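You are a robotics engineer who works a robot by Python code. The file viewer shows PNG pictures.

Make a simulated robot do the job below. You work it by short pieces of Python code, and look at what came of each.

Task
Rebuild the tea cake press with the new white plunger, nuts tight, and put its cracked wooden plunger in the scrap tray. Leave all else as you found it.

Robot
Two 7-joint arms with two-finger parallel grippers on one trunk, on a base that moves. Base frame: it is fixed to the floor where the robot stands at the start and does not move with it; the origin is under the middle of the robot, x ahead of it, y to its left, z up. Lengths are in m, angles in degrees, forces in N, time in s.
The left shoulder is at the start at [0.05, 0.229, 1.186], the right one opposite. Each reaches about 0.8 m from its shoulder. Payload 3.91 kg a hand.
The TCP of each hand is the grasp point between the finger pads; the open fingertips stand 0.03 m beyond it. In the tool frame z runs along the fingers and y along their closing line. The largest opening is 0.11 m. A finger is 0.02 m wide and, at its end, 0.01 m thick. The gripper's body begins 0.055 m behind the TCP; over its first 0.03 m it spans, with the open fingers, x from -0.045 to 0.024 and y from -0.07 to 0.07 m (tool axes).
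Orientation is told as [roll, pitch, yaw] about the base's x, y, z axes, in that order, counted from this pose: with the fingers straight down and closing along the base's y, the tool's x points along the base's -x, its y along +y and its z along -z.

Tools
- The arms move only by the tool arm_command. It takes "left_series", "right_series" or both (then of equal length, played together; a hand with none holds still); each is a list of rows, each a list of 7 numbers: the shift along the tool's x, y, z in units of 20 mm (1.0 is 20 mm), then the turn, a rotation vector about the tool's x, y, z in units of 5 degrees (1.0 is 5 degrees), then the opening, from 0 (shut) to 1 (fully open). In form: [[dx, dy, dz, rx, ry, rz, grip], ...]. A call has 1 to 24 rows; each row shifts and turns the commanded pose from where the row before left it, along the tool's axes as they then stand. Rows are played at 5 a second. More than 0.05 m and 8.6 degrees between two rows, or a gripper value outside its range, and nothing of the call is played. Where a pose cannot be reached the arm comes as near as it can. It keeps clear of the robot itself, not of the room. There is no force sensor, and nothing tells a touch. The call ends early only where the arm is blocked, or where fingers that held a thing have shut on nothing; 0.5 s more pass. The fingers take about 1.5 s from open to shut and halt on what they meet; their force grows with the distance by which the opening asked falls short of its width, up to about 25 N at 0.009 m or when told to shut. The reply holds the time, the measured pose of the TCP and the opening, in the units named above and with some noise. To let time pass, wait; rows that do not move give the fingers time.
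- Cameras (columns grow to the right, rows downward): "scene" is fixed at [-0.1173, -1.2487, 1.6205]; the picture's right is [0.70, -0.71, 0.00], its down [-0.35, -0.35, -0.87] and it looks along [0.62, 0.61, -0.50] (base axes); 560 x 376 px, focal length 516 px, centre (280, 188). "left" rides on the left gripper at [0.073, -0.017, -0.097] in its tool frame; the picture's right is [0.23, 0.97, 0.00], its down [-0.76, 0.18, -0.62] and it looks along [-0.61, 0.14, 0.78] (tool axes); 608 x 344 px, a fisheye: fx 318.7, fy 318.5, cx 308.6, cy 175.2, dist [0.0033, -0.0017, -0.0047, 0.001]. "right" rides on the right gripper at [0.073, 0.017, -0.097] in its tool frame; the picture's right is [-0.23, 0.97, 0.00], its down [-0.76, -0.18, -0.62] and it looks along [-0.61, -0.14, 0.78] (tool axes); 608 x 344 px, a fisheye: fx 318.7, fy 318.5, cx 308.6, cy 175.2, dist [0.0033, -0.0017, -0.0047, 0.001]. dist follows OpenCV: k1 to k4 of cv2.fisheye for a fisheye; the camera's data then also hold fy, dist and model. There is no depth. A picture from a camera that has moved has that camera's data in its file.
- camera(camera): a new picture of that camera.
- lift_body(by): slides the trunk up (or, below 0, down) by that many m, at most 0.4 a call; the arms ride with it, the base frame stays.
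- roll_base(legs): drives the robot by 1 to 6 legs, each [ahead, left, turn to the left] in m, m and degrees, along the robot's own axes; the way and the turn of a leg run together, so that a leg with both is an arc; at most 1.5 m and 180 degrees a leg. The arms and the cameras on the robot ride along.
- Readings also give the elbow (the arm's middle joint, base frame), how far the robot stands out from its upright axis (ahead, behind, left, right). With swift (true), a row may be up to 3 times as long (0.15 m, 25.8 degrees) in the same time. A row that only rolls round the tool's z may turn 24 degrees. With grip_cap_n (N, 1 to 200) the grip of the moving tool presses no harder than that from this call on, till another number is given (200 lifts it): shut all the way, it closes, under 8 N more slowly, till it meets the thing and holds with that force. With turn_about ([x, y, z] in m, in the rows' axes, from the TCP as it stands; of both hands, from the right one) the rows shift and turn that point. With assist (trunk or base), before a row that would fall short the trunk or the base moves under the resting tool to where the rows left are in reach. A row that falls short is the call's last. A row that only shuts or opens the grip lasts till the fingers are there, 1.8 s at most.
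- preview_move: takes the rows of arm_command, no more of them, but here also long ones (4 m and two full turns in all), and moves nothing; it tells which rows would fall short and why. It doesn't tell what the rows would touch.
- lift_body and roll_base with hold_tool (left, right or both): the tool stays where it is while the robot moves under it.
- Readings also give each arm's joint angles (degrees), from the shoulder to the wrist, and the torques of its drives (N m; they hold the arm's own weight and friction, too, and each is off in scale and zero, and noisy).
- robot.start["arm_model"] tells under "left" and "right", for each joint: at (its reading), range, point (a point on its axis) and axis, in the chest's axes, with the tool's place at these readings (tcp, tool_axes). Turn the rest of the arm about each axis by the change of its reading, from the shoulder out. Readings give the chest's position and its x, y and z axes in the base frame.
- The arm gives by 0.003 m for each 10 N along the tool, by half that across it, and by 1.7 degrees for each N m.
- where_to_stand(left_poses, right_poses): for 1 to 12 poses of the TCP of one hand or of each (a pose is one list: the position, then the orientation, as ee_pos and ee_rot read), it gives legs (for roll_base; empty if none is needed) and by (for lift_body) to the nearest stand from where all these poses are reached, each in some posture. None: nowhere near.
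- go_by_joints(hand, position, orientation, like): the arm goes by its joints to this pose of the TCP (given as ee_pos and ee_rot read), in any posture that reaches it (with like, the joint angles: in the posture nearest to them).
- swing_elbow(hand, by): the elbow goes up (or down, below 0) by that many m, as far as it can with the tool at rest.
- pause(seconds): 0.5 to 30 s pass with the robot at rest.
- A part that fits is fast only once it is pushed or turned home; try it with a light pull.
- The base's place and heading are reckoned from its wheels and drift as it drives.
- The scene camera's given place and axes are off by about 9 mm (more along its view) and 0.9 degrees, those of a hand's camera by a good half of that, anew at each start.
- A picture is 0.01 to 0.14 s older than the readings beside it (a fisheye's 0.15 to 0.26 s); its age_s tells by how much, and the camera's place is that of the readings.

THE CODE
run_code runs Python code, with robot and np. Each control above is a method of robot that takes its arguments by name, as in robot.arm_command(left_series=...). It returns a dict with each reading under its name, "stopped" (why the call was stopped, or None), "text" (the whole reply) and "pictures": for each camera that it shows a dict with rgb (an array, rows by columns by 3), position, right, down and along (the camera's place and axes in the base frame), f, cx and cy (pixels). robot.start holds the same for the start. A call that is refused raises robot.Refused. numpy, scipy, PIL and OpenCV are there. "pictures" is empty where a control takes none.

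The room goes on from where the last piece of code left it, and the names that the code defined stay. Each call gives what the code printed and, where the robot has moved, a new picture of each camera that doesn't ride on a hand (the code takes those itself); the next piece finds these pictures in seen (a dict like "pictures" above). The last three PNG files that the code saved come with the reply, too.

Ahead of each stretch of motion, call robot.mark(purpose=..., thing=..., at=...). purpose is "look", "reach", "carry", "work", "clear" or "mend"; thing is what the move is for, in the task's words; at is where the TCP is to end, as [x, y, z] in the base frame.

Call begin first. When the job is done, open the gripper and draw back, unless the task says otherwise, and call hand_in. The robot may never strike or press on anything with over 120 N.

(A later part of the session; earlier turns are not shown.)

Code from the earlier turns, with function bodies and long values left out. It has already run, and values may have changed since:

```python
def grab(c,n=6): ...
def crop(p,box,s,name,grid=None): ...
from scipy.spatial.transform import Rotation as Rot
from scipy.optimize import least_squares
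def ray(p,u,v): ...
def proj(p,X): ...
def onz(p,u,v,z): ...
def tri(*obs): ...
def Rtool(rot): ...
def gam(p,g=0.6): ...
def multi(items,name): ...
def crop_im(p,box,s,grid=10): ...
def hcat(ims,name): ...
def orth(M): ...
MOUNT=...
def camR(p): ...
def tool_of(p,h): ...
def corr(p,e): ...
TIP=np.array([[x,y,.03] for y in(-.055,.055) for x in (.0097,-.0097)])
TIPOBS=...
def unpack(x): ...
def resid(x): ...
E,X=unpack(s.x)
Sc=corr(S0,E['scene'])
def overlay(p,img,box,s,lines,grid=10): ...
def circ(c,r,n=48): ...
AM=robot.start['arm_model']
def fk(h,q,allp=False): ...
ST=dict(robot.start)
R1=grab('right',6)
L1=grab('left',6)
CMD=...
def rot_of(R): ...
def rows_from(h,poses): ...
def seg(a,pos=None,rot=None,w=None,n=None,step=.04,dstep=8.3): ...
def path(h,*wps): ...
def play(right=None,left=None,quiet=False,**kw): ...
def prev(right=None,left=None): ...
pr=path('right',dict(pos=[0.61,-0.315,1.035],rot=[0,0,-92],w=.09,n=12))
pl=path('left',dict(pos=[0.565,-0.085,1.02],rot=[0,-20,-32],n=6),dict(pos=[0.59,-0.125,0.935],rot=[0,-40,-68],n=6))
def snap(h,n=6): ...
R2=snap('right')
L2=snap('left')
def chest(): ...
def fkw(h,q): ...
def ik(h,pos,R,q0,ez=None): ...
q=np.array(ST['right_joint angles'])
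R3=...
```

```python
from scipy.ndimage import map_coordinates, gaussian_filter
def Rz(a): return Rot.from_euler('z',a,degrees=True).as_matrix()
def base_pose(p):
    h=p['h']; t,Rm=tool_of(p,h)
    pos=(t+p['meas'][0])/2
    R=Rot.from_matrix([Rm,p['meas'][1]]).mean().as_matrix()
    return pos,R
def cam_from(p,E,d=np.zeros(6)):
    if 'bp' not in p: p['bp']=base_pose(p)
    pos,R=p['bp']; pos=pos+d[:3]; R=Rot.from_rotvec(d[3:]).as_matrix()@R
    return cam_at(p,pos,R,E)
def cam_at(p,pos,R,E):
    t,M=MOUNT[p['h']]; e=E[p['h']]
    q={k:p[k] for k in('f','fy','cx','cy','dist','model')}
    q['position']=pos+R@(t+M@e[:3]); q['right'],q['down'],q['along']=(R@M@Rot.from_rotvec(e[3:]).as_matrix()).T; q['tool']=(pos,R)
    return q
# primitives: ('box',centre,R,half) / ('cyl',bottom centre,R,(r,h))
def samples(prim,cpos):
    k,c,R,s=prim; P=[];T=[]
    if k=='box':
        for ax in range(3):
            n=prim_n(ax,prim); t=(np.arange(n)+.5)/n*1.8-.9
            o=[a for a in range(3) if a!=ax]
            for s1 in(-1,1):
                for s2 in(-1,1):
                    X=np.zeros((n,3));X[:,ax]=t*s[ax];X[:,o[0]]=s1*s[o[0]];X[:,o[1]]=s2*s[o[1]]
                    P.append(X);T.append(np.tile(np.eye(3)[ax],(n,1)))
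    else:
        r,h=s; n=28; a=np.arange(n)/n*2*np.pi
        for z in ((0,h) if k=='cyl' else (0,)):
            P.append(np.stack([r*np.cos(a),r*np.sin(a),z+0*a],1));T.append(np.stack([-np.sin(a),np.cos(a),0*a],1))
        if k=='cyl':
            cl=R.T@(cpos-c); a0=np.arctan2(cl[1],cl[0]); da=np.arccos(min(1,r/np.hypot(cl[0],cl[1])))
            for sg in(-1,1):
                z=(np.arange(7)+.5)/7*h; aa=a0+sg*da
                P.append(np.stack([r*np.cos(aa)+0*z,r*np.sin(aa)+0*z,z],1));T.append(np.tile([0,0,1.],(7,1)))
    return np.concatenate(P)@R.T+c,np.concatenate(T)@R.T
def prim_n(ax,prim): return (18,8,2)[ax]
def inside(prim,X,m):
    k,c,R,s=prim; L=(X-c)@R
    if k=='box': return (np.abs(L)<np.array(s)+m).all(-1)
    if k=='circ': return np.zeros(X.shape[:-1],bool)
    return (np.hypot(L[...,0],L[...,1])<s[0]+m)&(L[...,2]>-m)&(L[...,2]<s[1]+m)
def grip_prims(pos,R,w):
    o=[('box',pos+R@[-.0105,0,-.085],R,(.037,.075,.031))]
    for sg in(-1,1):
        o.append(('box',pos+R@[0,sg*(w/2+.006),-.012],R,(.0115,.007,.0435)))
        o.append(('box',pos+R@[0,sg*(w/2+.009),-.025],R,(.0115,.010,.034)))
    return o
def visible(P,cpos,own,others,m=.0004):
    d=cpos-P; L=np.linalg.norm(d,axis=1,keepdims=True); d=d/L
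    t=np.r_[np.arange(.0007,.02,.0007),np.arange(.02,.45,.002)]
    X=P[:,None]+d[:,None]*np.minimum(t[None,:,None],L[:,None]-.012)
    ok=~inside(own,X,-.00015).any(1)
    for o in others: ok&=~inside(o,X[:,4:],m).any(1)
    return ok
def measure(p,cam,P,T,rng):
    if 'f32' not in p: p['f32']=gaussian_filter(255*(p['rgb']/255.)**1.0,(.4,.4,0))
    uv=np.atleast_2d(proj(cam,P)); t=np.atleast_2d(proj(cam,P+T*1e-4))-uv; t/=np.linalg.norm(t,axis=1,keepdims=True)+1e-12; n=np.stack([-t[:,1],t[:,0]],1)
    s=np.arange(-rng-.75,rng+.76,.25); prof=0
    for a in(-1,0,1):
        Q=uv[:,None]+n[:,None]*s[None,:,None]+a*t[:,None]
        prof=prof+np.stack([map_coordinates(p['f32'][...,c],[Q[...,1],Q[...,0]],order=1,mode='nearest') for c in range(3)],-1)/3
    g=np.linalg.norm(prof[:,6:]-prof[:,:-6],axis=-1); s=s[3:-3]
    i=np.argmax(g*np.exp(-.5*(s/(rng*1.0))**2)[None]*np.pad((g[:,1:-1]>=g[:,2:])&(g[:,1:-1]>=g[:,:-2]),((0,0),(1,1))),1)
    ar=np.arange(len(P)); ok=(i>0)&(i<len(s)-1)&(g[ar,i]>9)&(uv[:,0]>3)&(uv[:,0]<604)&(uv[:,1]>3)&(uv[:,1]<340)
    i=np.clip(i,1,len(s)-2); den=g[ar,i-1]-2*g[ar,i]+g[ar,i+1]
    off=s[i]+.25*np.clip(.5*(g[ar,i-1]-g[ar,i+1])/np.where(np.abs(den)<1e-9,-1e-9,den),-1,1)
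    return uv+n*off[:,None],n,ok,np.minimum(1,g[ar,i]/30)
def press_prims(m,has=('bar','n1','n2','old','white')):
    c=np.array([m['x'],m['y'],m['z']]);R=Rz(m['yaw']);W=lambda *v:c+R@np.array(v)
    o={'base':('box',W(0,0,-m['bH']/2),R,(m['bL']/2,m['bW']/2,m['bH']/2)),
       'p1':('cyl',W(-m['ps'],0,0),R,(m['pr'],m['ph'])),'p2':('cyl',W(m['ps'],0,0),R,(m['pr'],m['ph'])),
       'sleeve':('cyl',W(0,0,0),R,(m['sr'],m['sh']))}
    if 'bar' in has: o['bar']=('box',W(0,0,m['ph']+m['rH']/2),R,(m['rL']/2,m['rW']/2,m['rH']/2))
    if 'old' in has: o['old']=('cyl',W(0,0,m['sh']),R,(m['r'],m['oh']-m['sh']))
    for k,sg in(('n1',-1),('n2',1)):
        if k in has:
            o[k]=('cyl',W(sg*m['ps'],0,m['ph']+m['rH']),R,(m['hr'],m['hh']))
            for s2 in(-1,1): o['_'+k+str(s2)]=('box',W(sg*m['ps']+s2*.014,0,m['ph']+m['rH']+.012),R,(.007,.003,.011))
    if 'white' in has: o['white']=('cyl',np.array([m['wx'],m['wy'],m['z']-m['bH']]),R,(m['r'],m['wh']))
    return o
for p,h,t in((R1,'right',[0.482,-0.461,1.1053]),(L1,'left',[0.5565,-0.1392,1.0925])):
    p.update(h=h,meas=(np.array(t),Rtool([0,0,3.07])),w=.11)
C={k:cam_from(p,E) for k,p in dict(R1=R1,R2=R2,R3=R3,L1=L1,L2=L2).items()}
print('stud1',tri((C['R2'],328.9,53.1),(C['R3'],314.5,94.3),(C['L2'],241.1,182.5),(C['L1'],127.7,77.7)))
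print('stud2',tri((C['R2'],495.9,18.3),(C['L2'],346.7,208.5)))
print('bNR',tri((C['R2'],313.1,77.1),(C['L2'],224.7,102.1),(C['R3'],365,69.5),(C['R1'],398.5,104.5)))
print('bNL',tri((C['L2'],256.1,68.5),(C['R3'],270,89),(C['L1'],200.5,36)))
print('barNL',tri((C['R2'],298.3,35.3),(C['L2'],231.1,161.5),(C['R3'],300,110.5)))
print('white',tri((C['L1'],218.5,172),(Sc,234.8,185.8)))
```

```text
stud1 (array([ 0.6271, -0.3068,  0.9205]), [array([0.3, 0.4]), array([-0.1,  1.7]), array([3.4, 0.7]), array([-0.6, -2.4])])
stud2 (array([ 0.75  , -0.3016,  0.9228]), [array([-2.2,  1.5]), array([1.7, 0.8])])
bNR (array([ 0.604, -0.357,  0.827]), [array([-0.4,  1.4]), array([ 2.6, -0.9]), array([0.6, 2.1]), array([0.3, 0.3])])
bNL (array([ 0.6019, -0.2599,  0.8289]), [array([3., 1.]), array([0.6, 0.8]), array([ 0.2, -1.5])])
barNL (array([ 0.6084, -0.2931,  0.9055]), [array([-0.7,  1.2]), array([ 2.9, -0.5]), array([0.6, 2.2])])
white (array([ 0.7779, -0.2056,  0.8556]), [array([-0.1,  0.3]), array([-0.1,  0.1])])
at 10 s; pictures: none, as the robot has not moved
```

```python
M=dict(x=.689,y=-.3045,z=.828,yaw=2.5,bL=.174,bW=.096,bH=.014,ps=.062,pr=.0072,ph=.064,sr=.026,sh=.034,rL=.16,rW=.028,rH=.013,r=.0205,oh=.062,hr=.009,hh=.01,wx=.77,wy=-.21,wh=.05)
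VIEWS={k:dict(p=p,has=('bar','n1','n2','old','white'),d=np.zeros(6)) for k,p in dict(R1=R1,R2=R2,R3=R3,L1=L1,L2=L2).items()}
def bundle(M,E,VIEWS,keys,rngs=(4,3,2,1.5),fitE=True,primf=None,verbose=True):
    M=dict(M);E=dict(E); vs=list(VIEWS); M0=dict(M); primf=primf or (lambda m,v,cam:press_prims(m,v['has']))
    sc=np.array([1. if 'yaw' in k or k.startswith('a_') else 1e-3 for k in keys])
    def un(x):
        m=dict(M0); m.update({k:M0[k]+a*b for k,a,b in zip(keys,x,sc)}); i=len(keys); e=dict(E)
        if fitE: e['left']=x[i:i+6]*1e-3;e['right']=x[i+6:i+12]*1e-3;i+=12
        return m,e,x[i:].reshape(-1,6)*1e-3
    x=np.r_[np.zeros(len(keys)),np.r_[E['left'],E['right']]*1e3 if fitE else [],np.concatenate([VIEWS[v]['d'] for v in vs])*1e3]
    for rng in rngs:
        m,e,D=un(x); ms=[]
        for v,d in zip(vs,D):
            vv=VIEWS[v];p=vv['p'];cam=cam_from(p,e,d); pr=primf(m,vv,cam); gp=grip_prims(*cam['tool'],p['w'])+vv.get('occ',[]); mm={}
            for k,q in pr.items():
                if k[0]=='_':continue
                P,T=samples(q,cam['position']); vis=visible(P,cam['position'],q,[o for kk,o in pr.items() if kk!=k]+gp,-.0001)
                uv,n,ok,w=measure(p,cam,P,T,rng); ok&=vis
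                if ok.sum()>1: mm[k]=(ok,uv[ok],n[ok],w[ok])
            ms.append(mm)
        def f(x,split=False):
            m,e,D=un(x); r=[];rv=[]
            for v,d,mm in zip(vs,D,ms):
                cam=cam_from(VIEWS[v]['p'],e,d); pr=primf(m,VIEWS[v],cam); rr=[np.zeros(0)]
                for k,(ok,uv,n,w) in mm.items():
                    rr.append(((proj(cam,samples(pr[k],cam['position'])[0][ok])-uv)*n).sum(1)*w)
                rr=np.concatenate(rr); rv.append(rr); a=rr/.5; r.append(np.sign(a)*np.sqrt(np.log1p(a*a))*.7)
                r.append(d/([.0006]*3+[.002]*3))
            if split: return rv
            if fitE:
                for h,p in(('left',L1),('right',R1)):
                    r.append(((proj(cam_at(p,np.zeros(3),np.eye(3),e),TIP)-TIPOBS[h])/.6).ravel()); r.append(e[h]/([.003]*3+[.006]*3))
            r.append(x[:len(keys)]/10)
            return np.concatenate(r)
        s=least_squares(f,x,max_nfev=12); x=s.x
    m,e,D=un(x)
    for v,d,rr,mm in zip(vs,D,f(x,True),ms):
        VIEWS[v]['d']=d; VIEWS[v]['ms']=mm
        if verbose: print(v,len(rr),'med px',round(np.median(np.abs(rr)),2) if len(rr) else None,np.round(d*1e3,1))
    sd=np.sqrt(np.diag(np.linalg.inv(s.jac.T@s.jac)))
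    if verbose: print({k:(round(m[k],4),round(a,1)) for k,a in zip(keys,sd.tolist())}); 
    if fitE and verbose: print({k:np.round(v*1e3,1) for k,v in e.items()},np.round(sd[len(keys):len(keys)+12],1))
    return {k:float(v) for k,v in m.items()},e
def show(v,m,E,box,s,primf=None,extra=[]):
    p=v['p'];cam=cam_from(p,E,v['d']);pr=primf(m,v,cam) if primf else press_prims(m,v['has']);L=[]
    for k,q in pr.items():
        if k[0]=='_':continue
        P,T=samples(q,cam['position']);vis=visible(P,cam['position'],q,[o for kk,o in pr.items() if kk!=k]+grip_prims(*cam['tool'],p['w'])+v.get('occ',[]),-.0001)
        L+=[([a-b*.0005,a+b*.0005],'cyan') for a,b in zip(P[vis],T[vis])]
    return overlay(cam,p,box,s,L+extra)
import time;t0=time.time()
M,E=bundle(M,E,VIEWS,list(M),rngs=(5,4,3,2,1.5));print(time.time()-t0)
show(VIEWS['L2'],M,E,(210,45,460,225),5).save('a.png')
hcat([show(VIEWS['R3'],M,E,(235,0,375,130),5),show(VIEWS['L1'],M,E,(110,15,245,195),4)],'b.png')
show(VIEWS['R2'],M,E,(285,0,535,90),5).save('c.png')
```

```text
R1 125 med px 0.25 [-0.4  0.5  0.   0.8  1.2  0.5]
R2 165 med px 0.12 [-0.2  0.  -0.5 -1.1  0.5 -0.3]
R3 119 med px 0.13 [-0.4 -0.7  0.  -0.8  0.1  0.9]
L1 201 med px 0.19 [-0.6 -0.9 -0.1 -2.2  0.2 -3.9]
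L2 362 med px 0.25 [ 1.5  1.   0.6 -0.1  2.6  6.2]
{'x': (np.float64(0.6901), 0.4), 'y': (np.float64(-0.305), 0.4), 'z': (np.float64(0.8274), 0.7), 'yaw': (np.float64(2.5566), 0.1), 'bL': (np.float64(0.1763), 0.5), 'bW': (np.float64(0.0976), 0.3), 'bH': (np.float64(0.0159), 0.3), 'ps': (np.float64(0.0632), 0.2), 'pr': (np.float64(0.0074), 0.1), 'ph': (np.float64(0.0643), 0.3), 'sr': (np.float64(0.0286), 0.2), 'sh': (np.float64(0.036), 0.3), 'rL': (np.float64(0.1615), 0.5), 'rW': (np.float64(0.0295), 0.2), 'rH': (np.float64(0.0137), 0.3), 'r': (np.float64(0.0217), 0.1), 'oh': (np.float64(0.0612), 0.4), 'hr': (np.float64(0.0088), 0.1), 'hh': (np.float64(0.0112), 0.2), 'wx': (np.float64(0.7709), 0.7), 'wy': (np.float64(-0.2063), 0.5), 'wh': (np.float64(0.0465), 0.4)}
{'scene': array([ 1.7, -6.1,  1.3,  4.3, 14. ,  7.1]), 'left': array([ -2.2,   3.4,   1.1,   6.8,   5.1, -11. ]), 'right': array([-0.1,  0.2, -0.1,  1. ,  6.7,  4.1])} [0.4 0.4 0.4 2.1 2.5 1.6 0.4 0.3 0.4 1.9 2.1 1.8]
19.43337321281433
at 10 s; pictures: a.png, b.png, c.png
```

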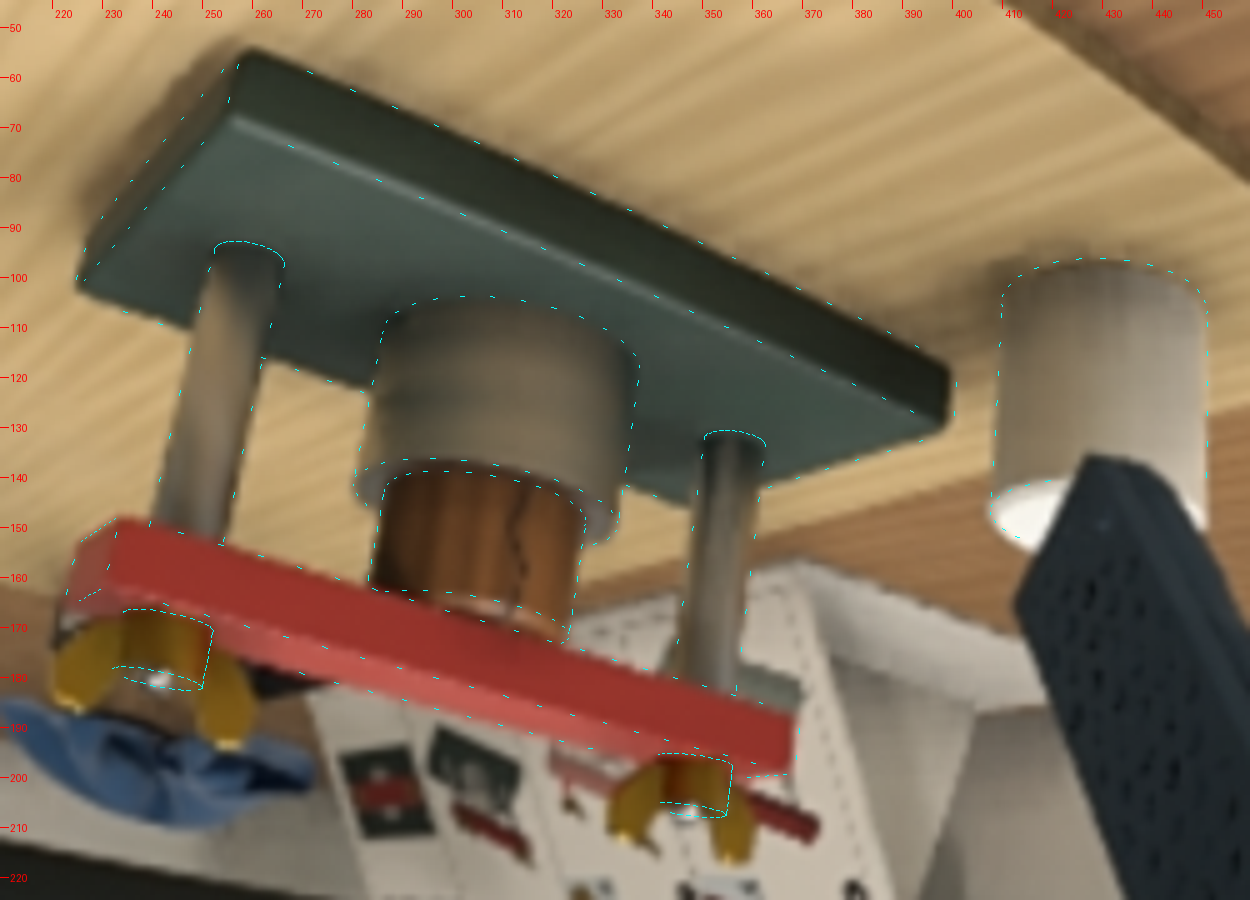

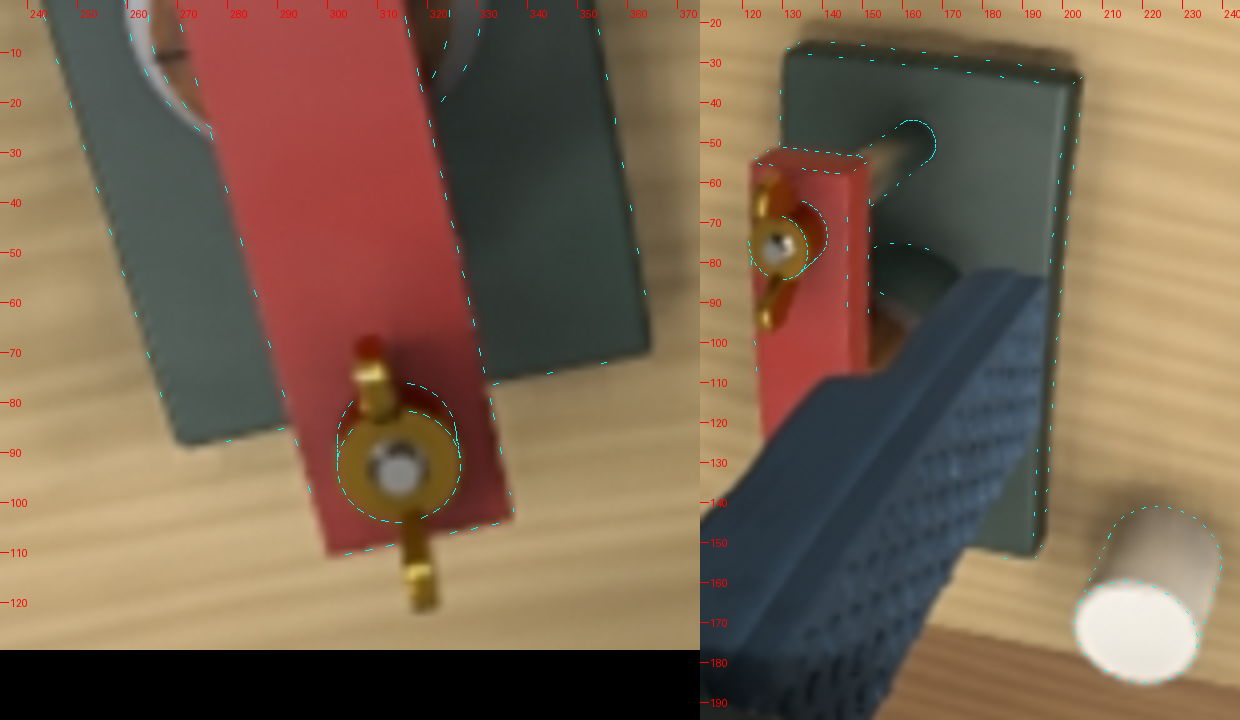

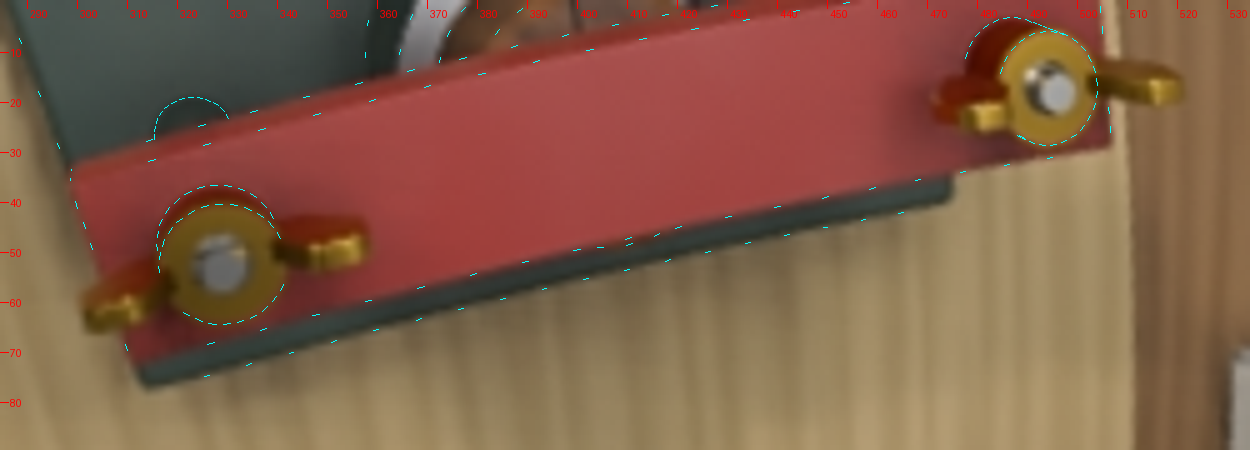

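```python
def stud(i,m=None):
    m=m or M; return np.array([m['x'],m['y'],m['z']])+Rz(m['yaw'])@[(-1,1)[i-1]*m['ps'],0,m['ph']+m['rH']]
c2=cam_from(R2,E,VIEWS['R2']['d']);cl2=cam_from(L2,E,VIEWS['L2']['d'])
print(tri((c2,308,61.5),(cl2,224.5,186)),tri((c2,351,49.5),(cl2,255,193.5)),tri((c2,482,22.5),(cl2,335,212.5)),tri((c2,516,17.5),(cl2,356,217)),sep='\n')
s1=stud(1);print(s1,stud(2))
g=s1+[0,0,.033]
robot.mark(purpose='reach',thing='near nut',at=g.tolist())
r=play(path('right',dict(pos=g+[0,0,.03],rot=[0,0,-177.4],w=.055,n=3),dict(pos=g,w=.036,n=3)))
R4=snap('right');L4=snap('left');print(tool_of(R4,'right')[0],fkw('right',ST['right_joint angles'])[0])
VIEWS['R4']=dict(p=R4,has=('bar','n1','n2','old','white'),d=np.zeros(6))
M,E=bundle(M,E,VIEWS,list(M),rngs=(4,2,1.5))
print(stud(1),cam_from(R4,E,VIEWS['R4']['d'])['tool'][0])
show(VIEWS['R4'],M,E,(200,0,420,250),4.4).save('a.png')
crop_im(L4,(190,120,330,240),7).rotate(180).save('b.png')
```

```text
(array([ 0.612 , -0.3076,  0.9258]), [array([ 0.1, -0.1]), array([-0.1, -0. ])])
(array([ 0.6423, -0.306 ,  0.9259]), [array([ 0.9, -0.6]), array([-0.8, -0.1])])
(array([ 0.7374, -0.3023,  0.9262]), [array([ 0.3, -0.2]), array([-0.2, -0.1])])
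(array([ 0.7672, -0.3009,  0.9261]), [array([ 0.2, -0.2]), array([-0.2, -0.1])])
[ 0.627  -0.3078  0.9054] [ 0.7532 -0.3022  0.9054]
right t 12.0 pos [0.6261, -0.3084, 0.9378] rot [0.2, 0.0, -177.3] err mm [-0.9 -0.6 -0.6] w 0.0361 
   q [90.3, 45.1, -100.6, 98.1, -91.2, 79.8, 53.5] tau [13.43, -0.48, 5.95, -0.16, -0.12, -0.09, -0.01]
[ 0.628  -0.3087  0.9399] [ 0.6263 -0.3081  0.9393]
R1 127 med px 0.22 [-0.4  0.4 -0.   0.3  1.2  0.2]
R2 165 med px 0.13 [ 0.1 -0.2 -0.7 -1.3  0.3  0.1]
R3 116 med px 0.15 [-0.1 -1.  -0.4 -1.5 -0.2  0.8]
L1 197 med px 0.19 [-0.5 -0.9 -0.2 -2.2 -0.4 -4.2]
L2 358 med px 0.24 [1.4 1.2 0.1 0.8 3.1 6.5]
R4 79 med px 0.27 [-0.5  0.4  1.2  0.5  0.2 -0.3]
{'x': (np.float64(0.6906), 0.4), 'y': (np.float64(-0.3053), 0.4), 'z': (np.float64(0.8259), 0.7), 'yaw': (np.float64(2.5465), 0.1), 'bL': (np.float64(0.1768), 0.5), 'bW': (np.float64(0.0977), 0.3), 'bH': (np.float64(0.0158), 0.3), 'ps': (np.float64(0.0634), 0.2), 'pr': (np.float64(0.0073), 0.1), 'ph': (np.float64(0.0647), 0.3), 'sr': (np.float64(0.0286), 0.2), 'sh': (np.float64(0.0363), 0.3), 'rL': (np.float64(0.1621), 0.5), 'rW': (np.float64(0.0295), 0.1), 'rH': (np.float64(0.0136), 0.2), 'r': (np.float64(0.0218), 0.1), 'oh': (np.float64(0.0617), 0.4), 'hr': (np.float64(0.0089), 0.1), 'hh': (np.float64(0.0113), 0.2), 'wx': (np.float64(0.7715), 0.7), 'wy': (np.float64(-0.2062), 0.5), 'wh': (np.float64(0.0467), 0.5)}
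{'scene': array([ 1.7, -6.1,  1.3,  4.3, 14. ,  7.1]), 'left': array([ -2.4,   3.6,   1.2,   8.5,   6.3, -10.6]), 'right': array([ 0.1,  0.5, -0.2,  2.6,  5.6,  4. ])} [0.4 0.4 0.4 2.1 2.4 1.6 0.4 0.3 0.4 1.9 1.9 1.7]
[ 0.6272 -0.3081  0.9042] [ 0.6265 -0.3081  0.9401]
at 12 s; pictures: scene, a.png, b.png
```

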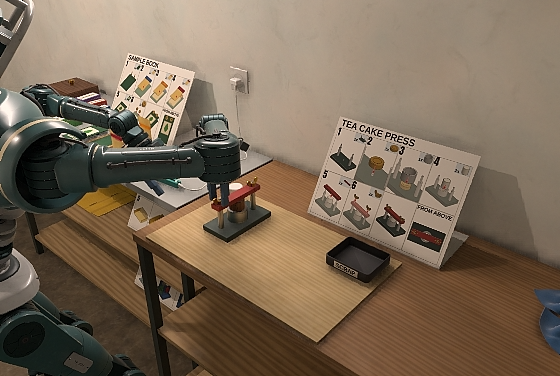

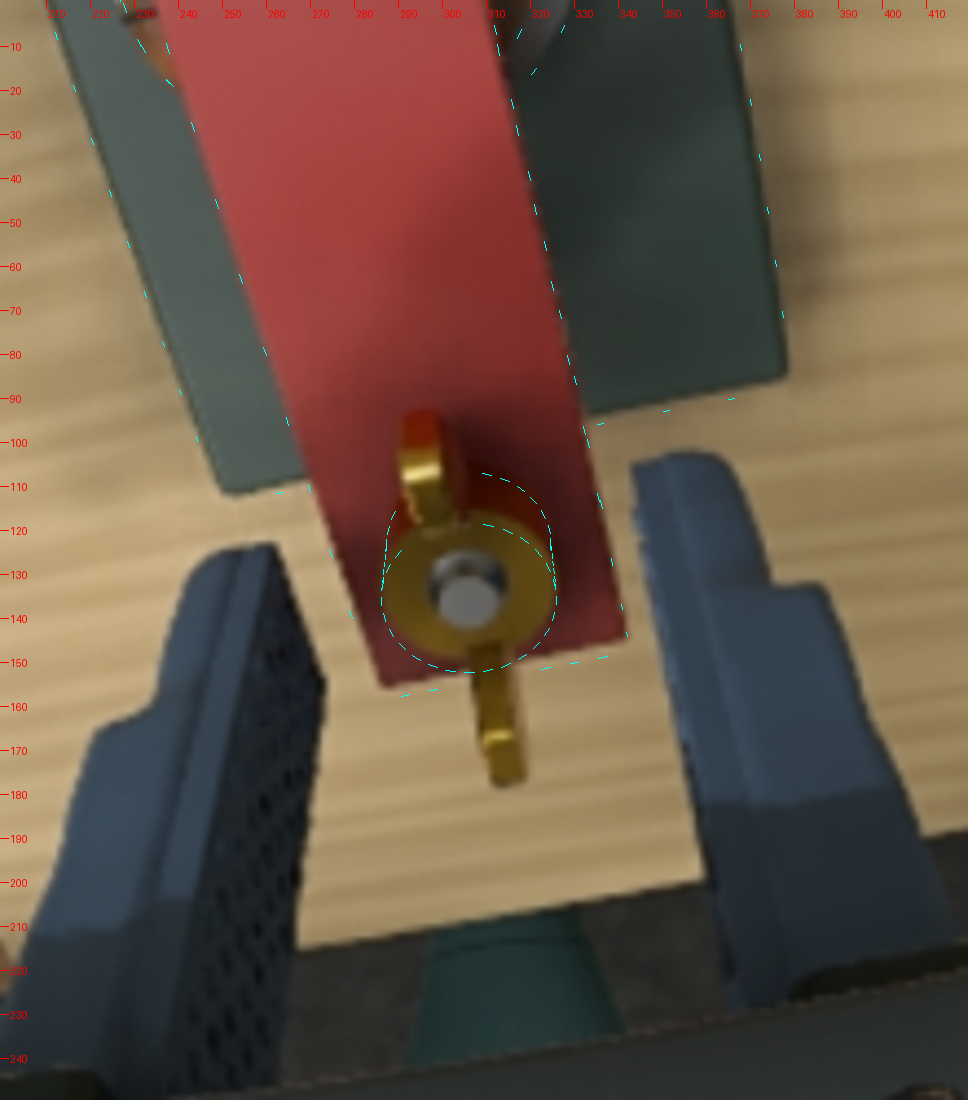

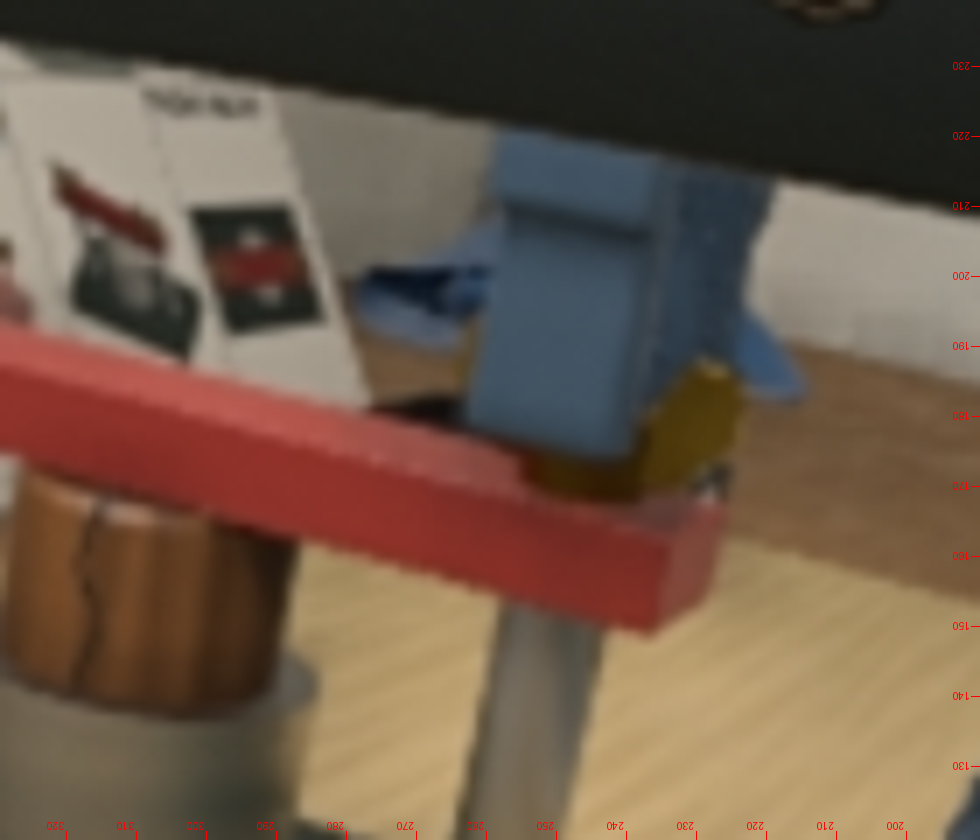

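```python
def locate(p,has,m=None,d0=None,rngs=(7,5,3,2,1.5),occ=[],primf=None,sp=.004,sr=.0015):
    m=m or M; d=np.zeros(6) if d0 is None else np.array(d0,float); vv=dict(p=p,has=has,occ=occ)
    for rng in rngs:
        cam=cam_from(p,E,d); pr=primf(m,vv,cam) if primf else press_prims(m,has); gp=grip_prims(*cam['tool'],p['w'])+occ; A=[]
        for k,q in pr.items():
            if k[0]=='_':continue
            P,T=samples(q,cam['position']); vis=visible(P,cam['position'],q,[o for kk,o in pr.items() if kk!=k]+gp,-.0001)
            uv,n,ok,w=measure(p,cam,P,T,rng); ok&=vis; A.append((P[ok],uv[ok],n[ok],w[ok]))
        P,uv,n,w=[np.concatenate(a) for a in zip(*A)]
        def f(x):
            a=((proj(cam_from(p,E,x*1e-3),P)-uv)*n).sum(1)*w/(rng/3); return np.r_[np.sign(a)*np.sqrt(np.log1p(a*a))*.7*(rng/1.5),x*1e-3/([sp]*3+[sr]*3)]
        d=least_squares(f,d*1e3).x*1e-3
    vv['d']=d; cam=cam_from(p,E,d); vv['cam']=cam; vv['med']=np.median(np.abs(((proj(cam,P)-uv)*n).sum(1))); vv['n']=len(P)
    return vv
ALL=('bar','n1','n2','old','white')
VIEWS['R4']=locate(R4,ALL);print(VIEWS['R4']['d'],VIEWS['R4']['med'],VIEWS['R4']['n'])
M,E=bundle(M,E,VIEWS,list(M),rngs=(2,1.5))
print(stud(1),cam_from(R4,E,VIEWS['R4']['d'])['tool'][0],CMD['right'][0])
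v=locate(L4,ALL,d0=VIEWS['L2']['d'],occ=grip_prims(*cam_from(R4,E,VIEWS['R4']['d'])['tool'],.036))
tp,tR=cam_from(R4,E,VIEWS['R4']['d'])['tool']
fl=[(tp+np.array([[.01,y,0],[.01,y,.03],[-.01,y,.03],[-.01,y,0]])@tR.T,'yellow') for y in(-.018,-.028)]
hcat([show(VIEWS['R4'],M,E,(240,60,380,200),5),show(v,M,E,(210,130,290,220),7,extra=fl).rotate(180)],'a.png')
```

```text
[-0.0012  0.0004  0.0026 -0.0009  0.0001 -0.0016] 0.21622530724241873 97
R1 125 med px 0.23 [-0.4  0.3 -0.1 -0.   1.3  0.1]
R2 165 med px 0.13 [ 0.3 -0.1 -1.  -1.5  0.7  0.9]
R3 116 med px 0.15 [ 0.2 -1.1 -0.5 -1.2 -0.6  1.3]
L1 200 med px 0.18 [-0.5 -0.9 -0.1 -2.2 -0.6 -4.2]
L2 360 med px 0.25 [ 1.4  1.3 -0.1  1.1  3.2  6.7]
R4 96 med px 0.19 [-1.1  0.4  1.8 -0.7  0.4 -1.7]
{'x': (np.float64(0.6908), 0.4), 'y': (np.float64(-0.3053), 0.4), 'z': (np.float64(0.8254), 0.7), 'yaw': (np.float64(2.6055), 0.1), 'bL': (np.float64(0.1769), 0.5), 'bW': (np.float64(0.0979), 0.3), 'bH': (np.float64(0.0158), 0.3), 'ps': (np.float64(0.0635), 0.2), 'pr': (np.float64(0.0074), 0.1), 'ph': (np.float64(0.0648), 0.3), 'sr': (np.float64(0.0287), 0.2), 'sh': (np.float64(0.0364), 0.3), 'rL': (np.float64(0.1621), 0.5), 'rW': (np.float64(0.0296), 0.1), 'rH': (np.float64(0.0137), 0.2), 'r': (np.float64(0.0218), 0.1), 'oh': (np.float64(0.0618), 0.4), 'hr': (np.float64(0.0089), 0.1), 'hh': (np.float64(0.0112), 0.2), 'wx': (np.float64(0.7718), 0.7), 'wy': (np.float64(-0.2061), 0.5), 'wh': (np.float64(0.0467), 0.5)}
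{'scene': array([ 1.7, -6.1,  1.3,  4.3, 14. ,  7.1]), 'left': array([ -2.5,   3.7,   1.2,   8.7,   7. , -10.6]), 'right': array([ 0. ,  0.5, -0.2,  2.8,  5.8,  4.4])} [0.4 0.4 0.4 2.1 2.4 1.6 0.3 0.3 0.4 1.8 1.9 1.7]
[ 0.6274 -0.3081  0.9038] [ 0.626  -0.3081  0.9406] [ 0.627  -0.3078  0.9384]
at 12 s; pictures: a.png
```

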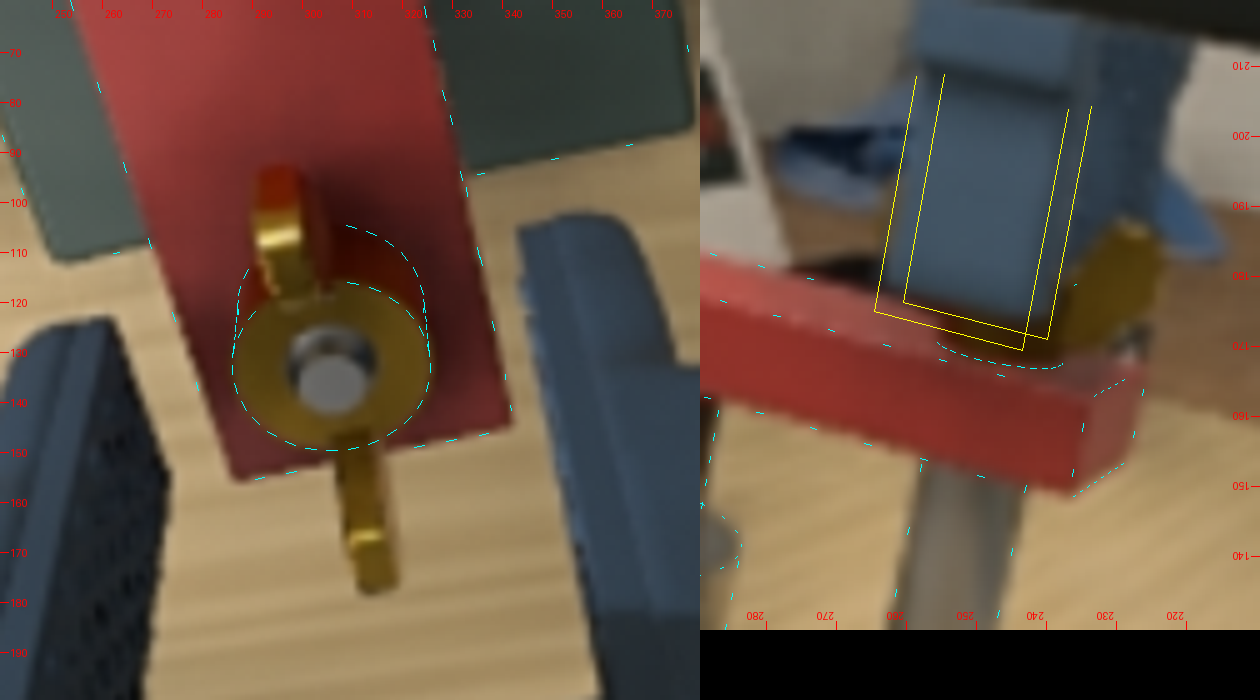

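```python
def tiplines(p,zt=.03):
    return [(np.array([[.0097,sg*p['w']/2,0],[.0097,sg*p['w']/2,zt],[-.0097,sg*p['w']/2,zt],[-.0097,sg*p['w']/2,0]]),'yellow') for sg in(-1,1)]
c0=cam_at(R4,np.zeros(3),np.eye(3),E)
hcat([overlay(c0,gam(R4),(245,110,290,175),10,tiplines(R4)),overlay(c0,gam(R4),(330,90,375,155),10,tiplines(R4))],'a.png')
hcat([overlay(c0,gam(R3),(190,125,235,190),10,tiplines(R3)),overlay(c0,gam(R3),(385,80,430,145),10,tiplines(R3))],'b.png')
hcat([overlay(c0,gam(R1),(175,125,220,190),10,tiplines(R1)),overlay(c0,gam(R1),(405,80,450,145),10,tiplines(R1))],'c.png')
```

```text
at 12 s; pictures: a.png, b.png, c.png
```

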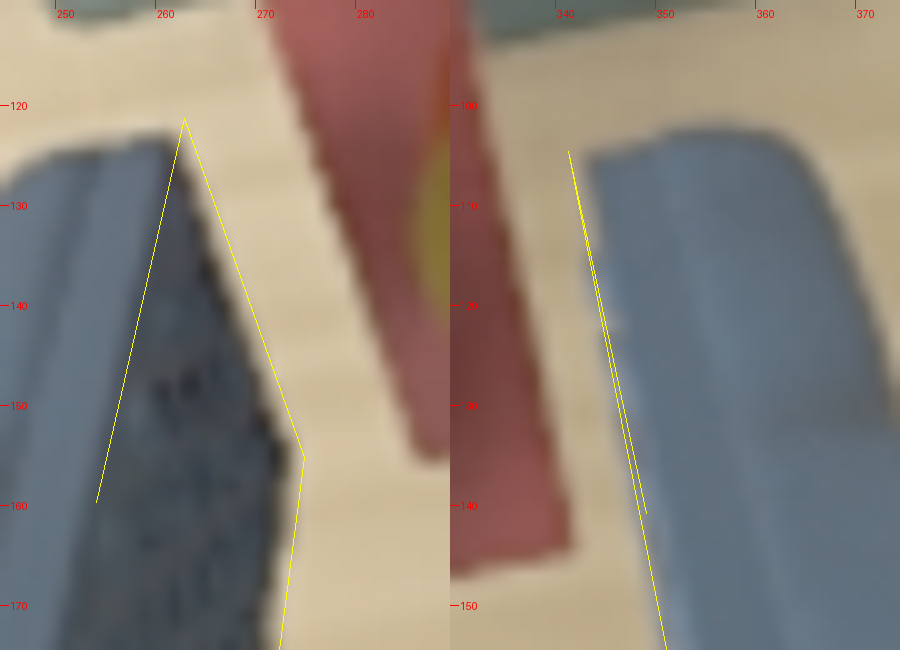

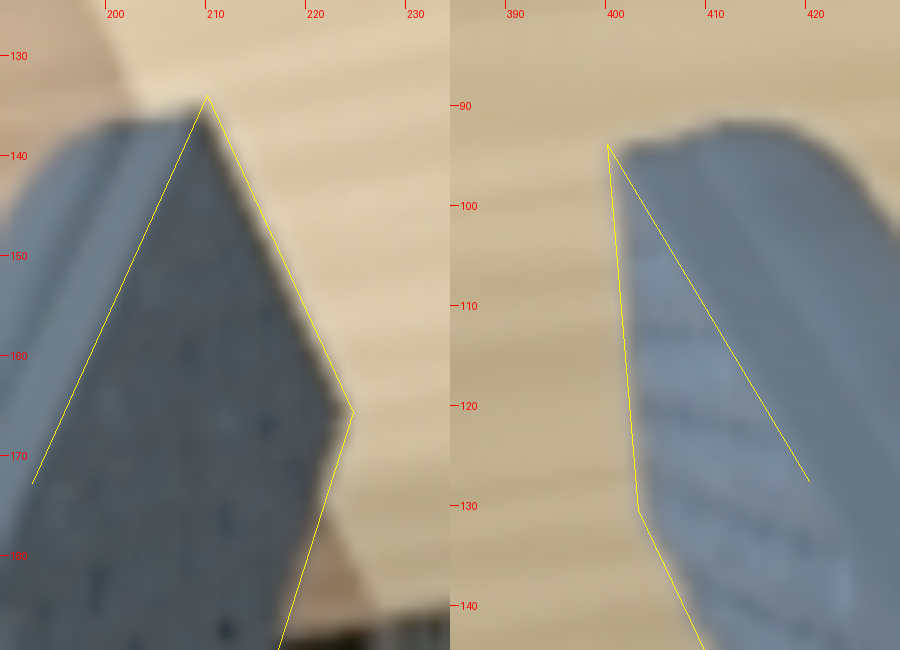

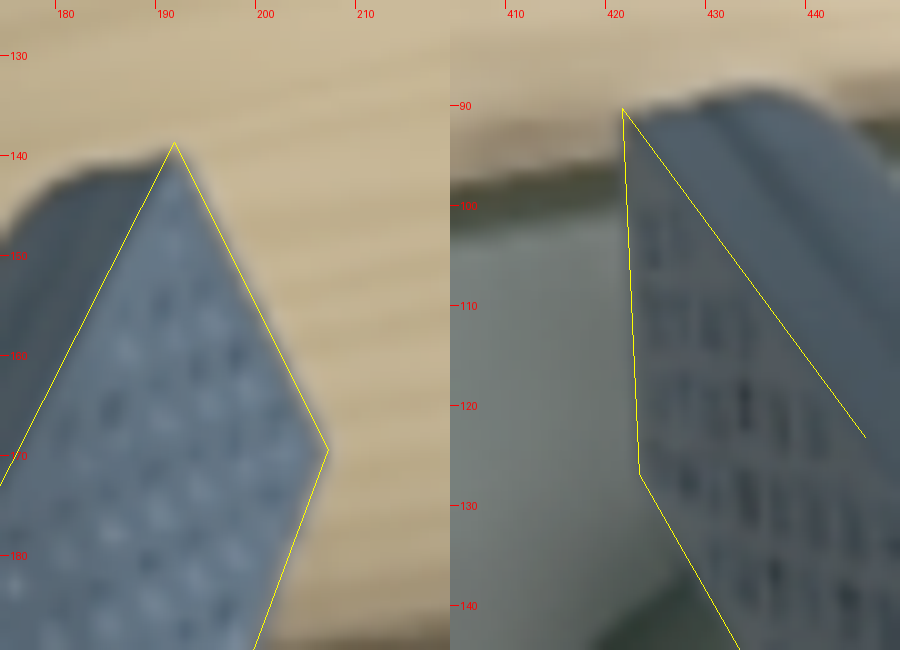

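```python
def grip(w,h='right'):
    p,R,g=CMD[h]; return [(p,R,w/.11)]
def roll(a,deg,step=23.9):
    p,R,g=a; n=int(np.ceil(abs(deg)/step)); return [(p,Rz(deg*(i+1)/n)@R,g) for i in range(n)]
g=CMD['right'][0]+[.0012,0,-.005]
robot.mark(purpose='reach',thing='near nut',at=g.tolist())
r=play(path('right',dict(pos=g,w=.028,n=1),dict(w=0,n=1)))
R5=snap('right');L5=snap('left')
robot.mark(purpose='work',thing='near nut',at=g.tolist())
r=play(roll(CMD['right'],12,6))
R6=snap('right');L6=snap('left')
hcat([crop_im(R5,(220,40,400,200),3.6),crop_im(R6,(220,40,400,200),3.6)],'a.png')
hcat([crop_im(L5,(210,45,410,225),3.3).rotate(180),crop_im(L6,(210,45,410,225),3.3).rotate(180)],'b.png')
```

```text
right t 12.7 pos [0.628, -0.3079, 0.9352] rot [0.2, 0.1, -177.4] err mm [-0.2 -0.1  1.8] w 0.017 
   q [90.8, 44.7, -102.0, 97.5, -91.0, 78.7, 53.4] tau [12.09, -0.54, 4.98, 0.59, -0.03, -0.4, 0.02]
right t 13.5 pos [0.6279, -0.3078, 0.9352] rot [0.0, 0.0, -165.7] err mm [-0.3  0.   1.8] w 0.017 
   q [90.6, 44.7, -101.8, 97.6, -91.1, 78.8, 41.7] tau [11.51, -0.18, 5.07, 0.09, -0.2, -0.31, -0.06]
at 14 s; pictures: scene, a.png, b.png
```

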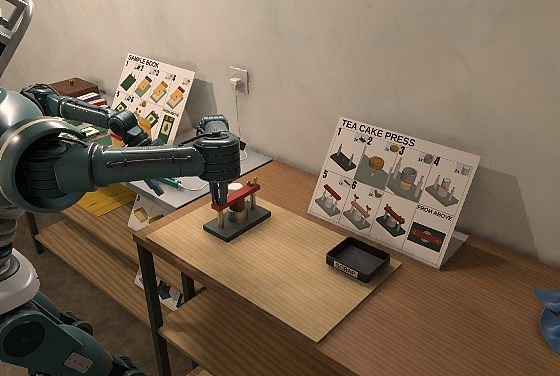

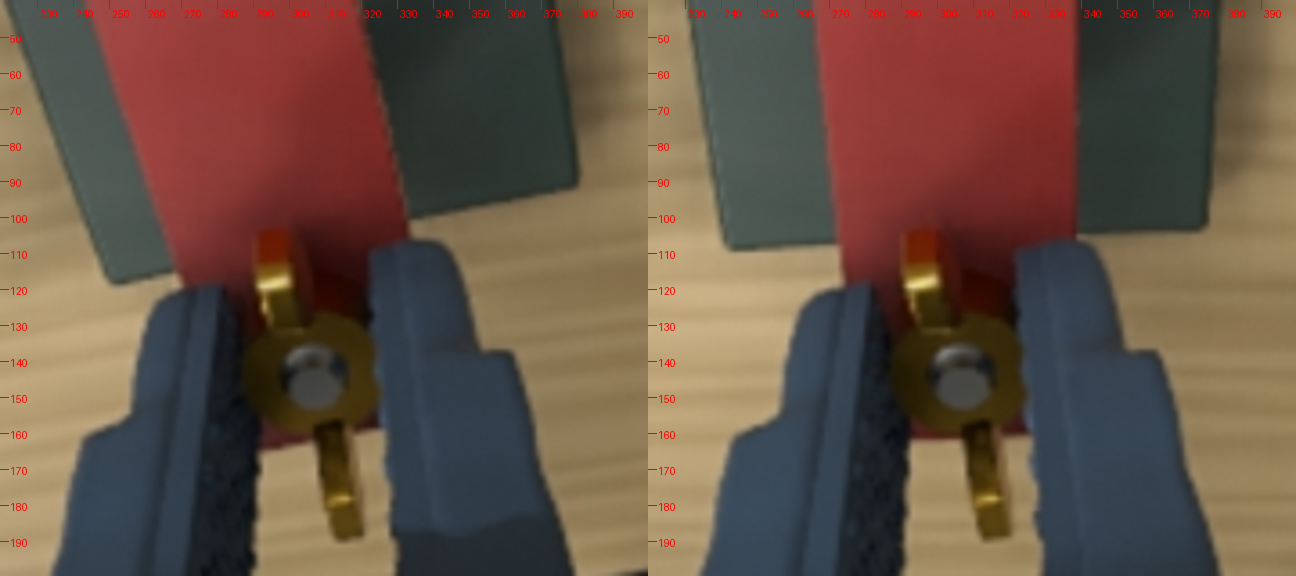

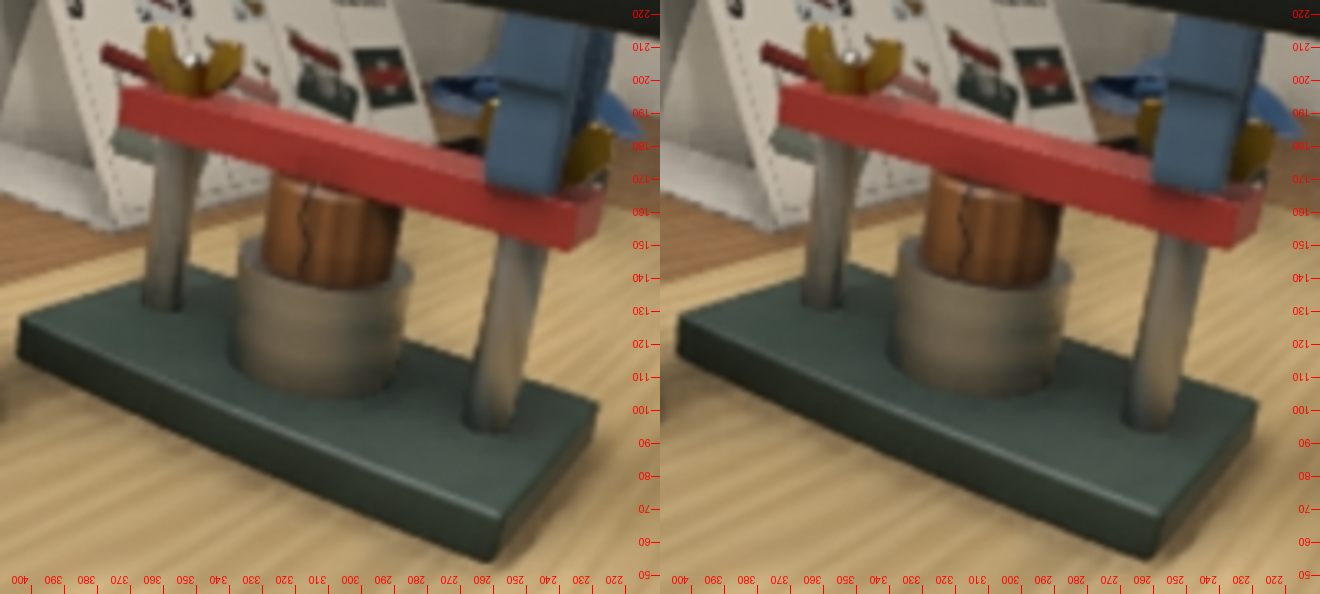

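```python
def screw(a,deg,dz,step=23.9):
    # pure rolls, with two short helical rows that take up the rise
    sg=np.sign(deg); out=[]; rest=deg-sg*16
    for k in range(2):
        if k==0: a=(a[0]+[0,0,dz/2],Rz(sg*8)@a[1],a[2]); out.append(a); out+=roll(a,rest/2,step); a=out[-1]
        else: a=(a[0]+[0,0,dz/2],Rz(sg*8)@a[1],a[2]); out.append(a); out+=roll(a,rest/2,step)
    return out
r=play(screw(CMD['right'],168,.003))
R7=snap('right');L7=snap('left')
v5=locate(R5,ALL);v7=locate(R7,('bar','n2','old','white'))
print(v5['cam']['tool'][0],v5['med'],v7['cam']['tool'][0],v7['med'],v7['d'],CMD['right'][0])
hcat([crop_im(R5,(260,90,360,200),6),crop_im(R7,(260,90,360,200),6)],'a.png')
hcat([crop_im(L5,(210,45,410,225),3.3).rotate(180),crop_im(L7,(210,45,410,225),3.3).rotate(180)],'b.png')
show(v7,M,E,(150,0,500,260),3.5).save('c.png')
```

```text
right t 15.9 pos [0.6279, -0.3091, 0.9359] rot [0.0, 0.1, 2.7] err mm [-0.3 -1.3 -0.5] w 0.017 
   q [91.0, 44.9, -102.2, 97.8, -90.8, 78.5, -126.5] tau [13.59, 0.14, 6.14, -0.22, -0.05, 0.07, -0.07]
[ 0.6279 -0.3081  0.9348] 0.20735216868390313 [ 0.6274 -0.3081  0.9337] 0.45955157770241417 [-0.0006 -0.     -0.0022 -0.0002 -0.     -0.0001] [ 0.6282 -0.3078  0.9364]
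at 16 s; pictures: scene, a.png, b.png, c.png
```

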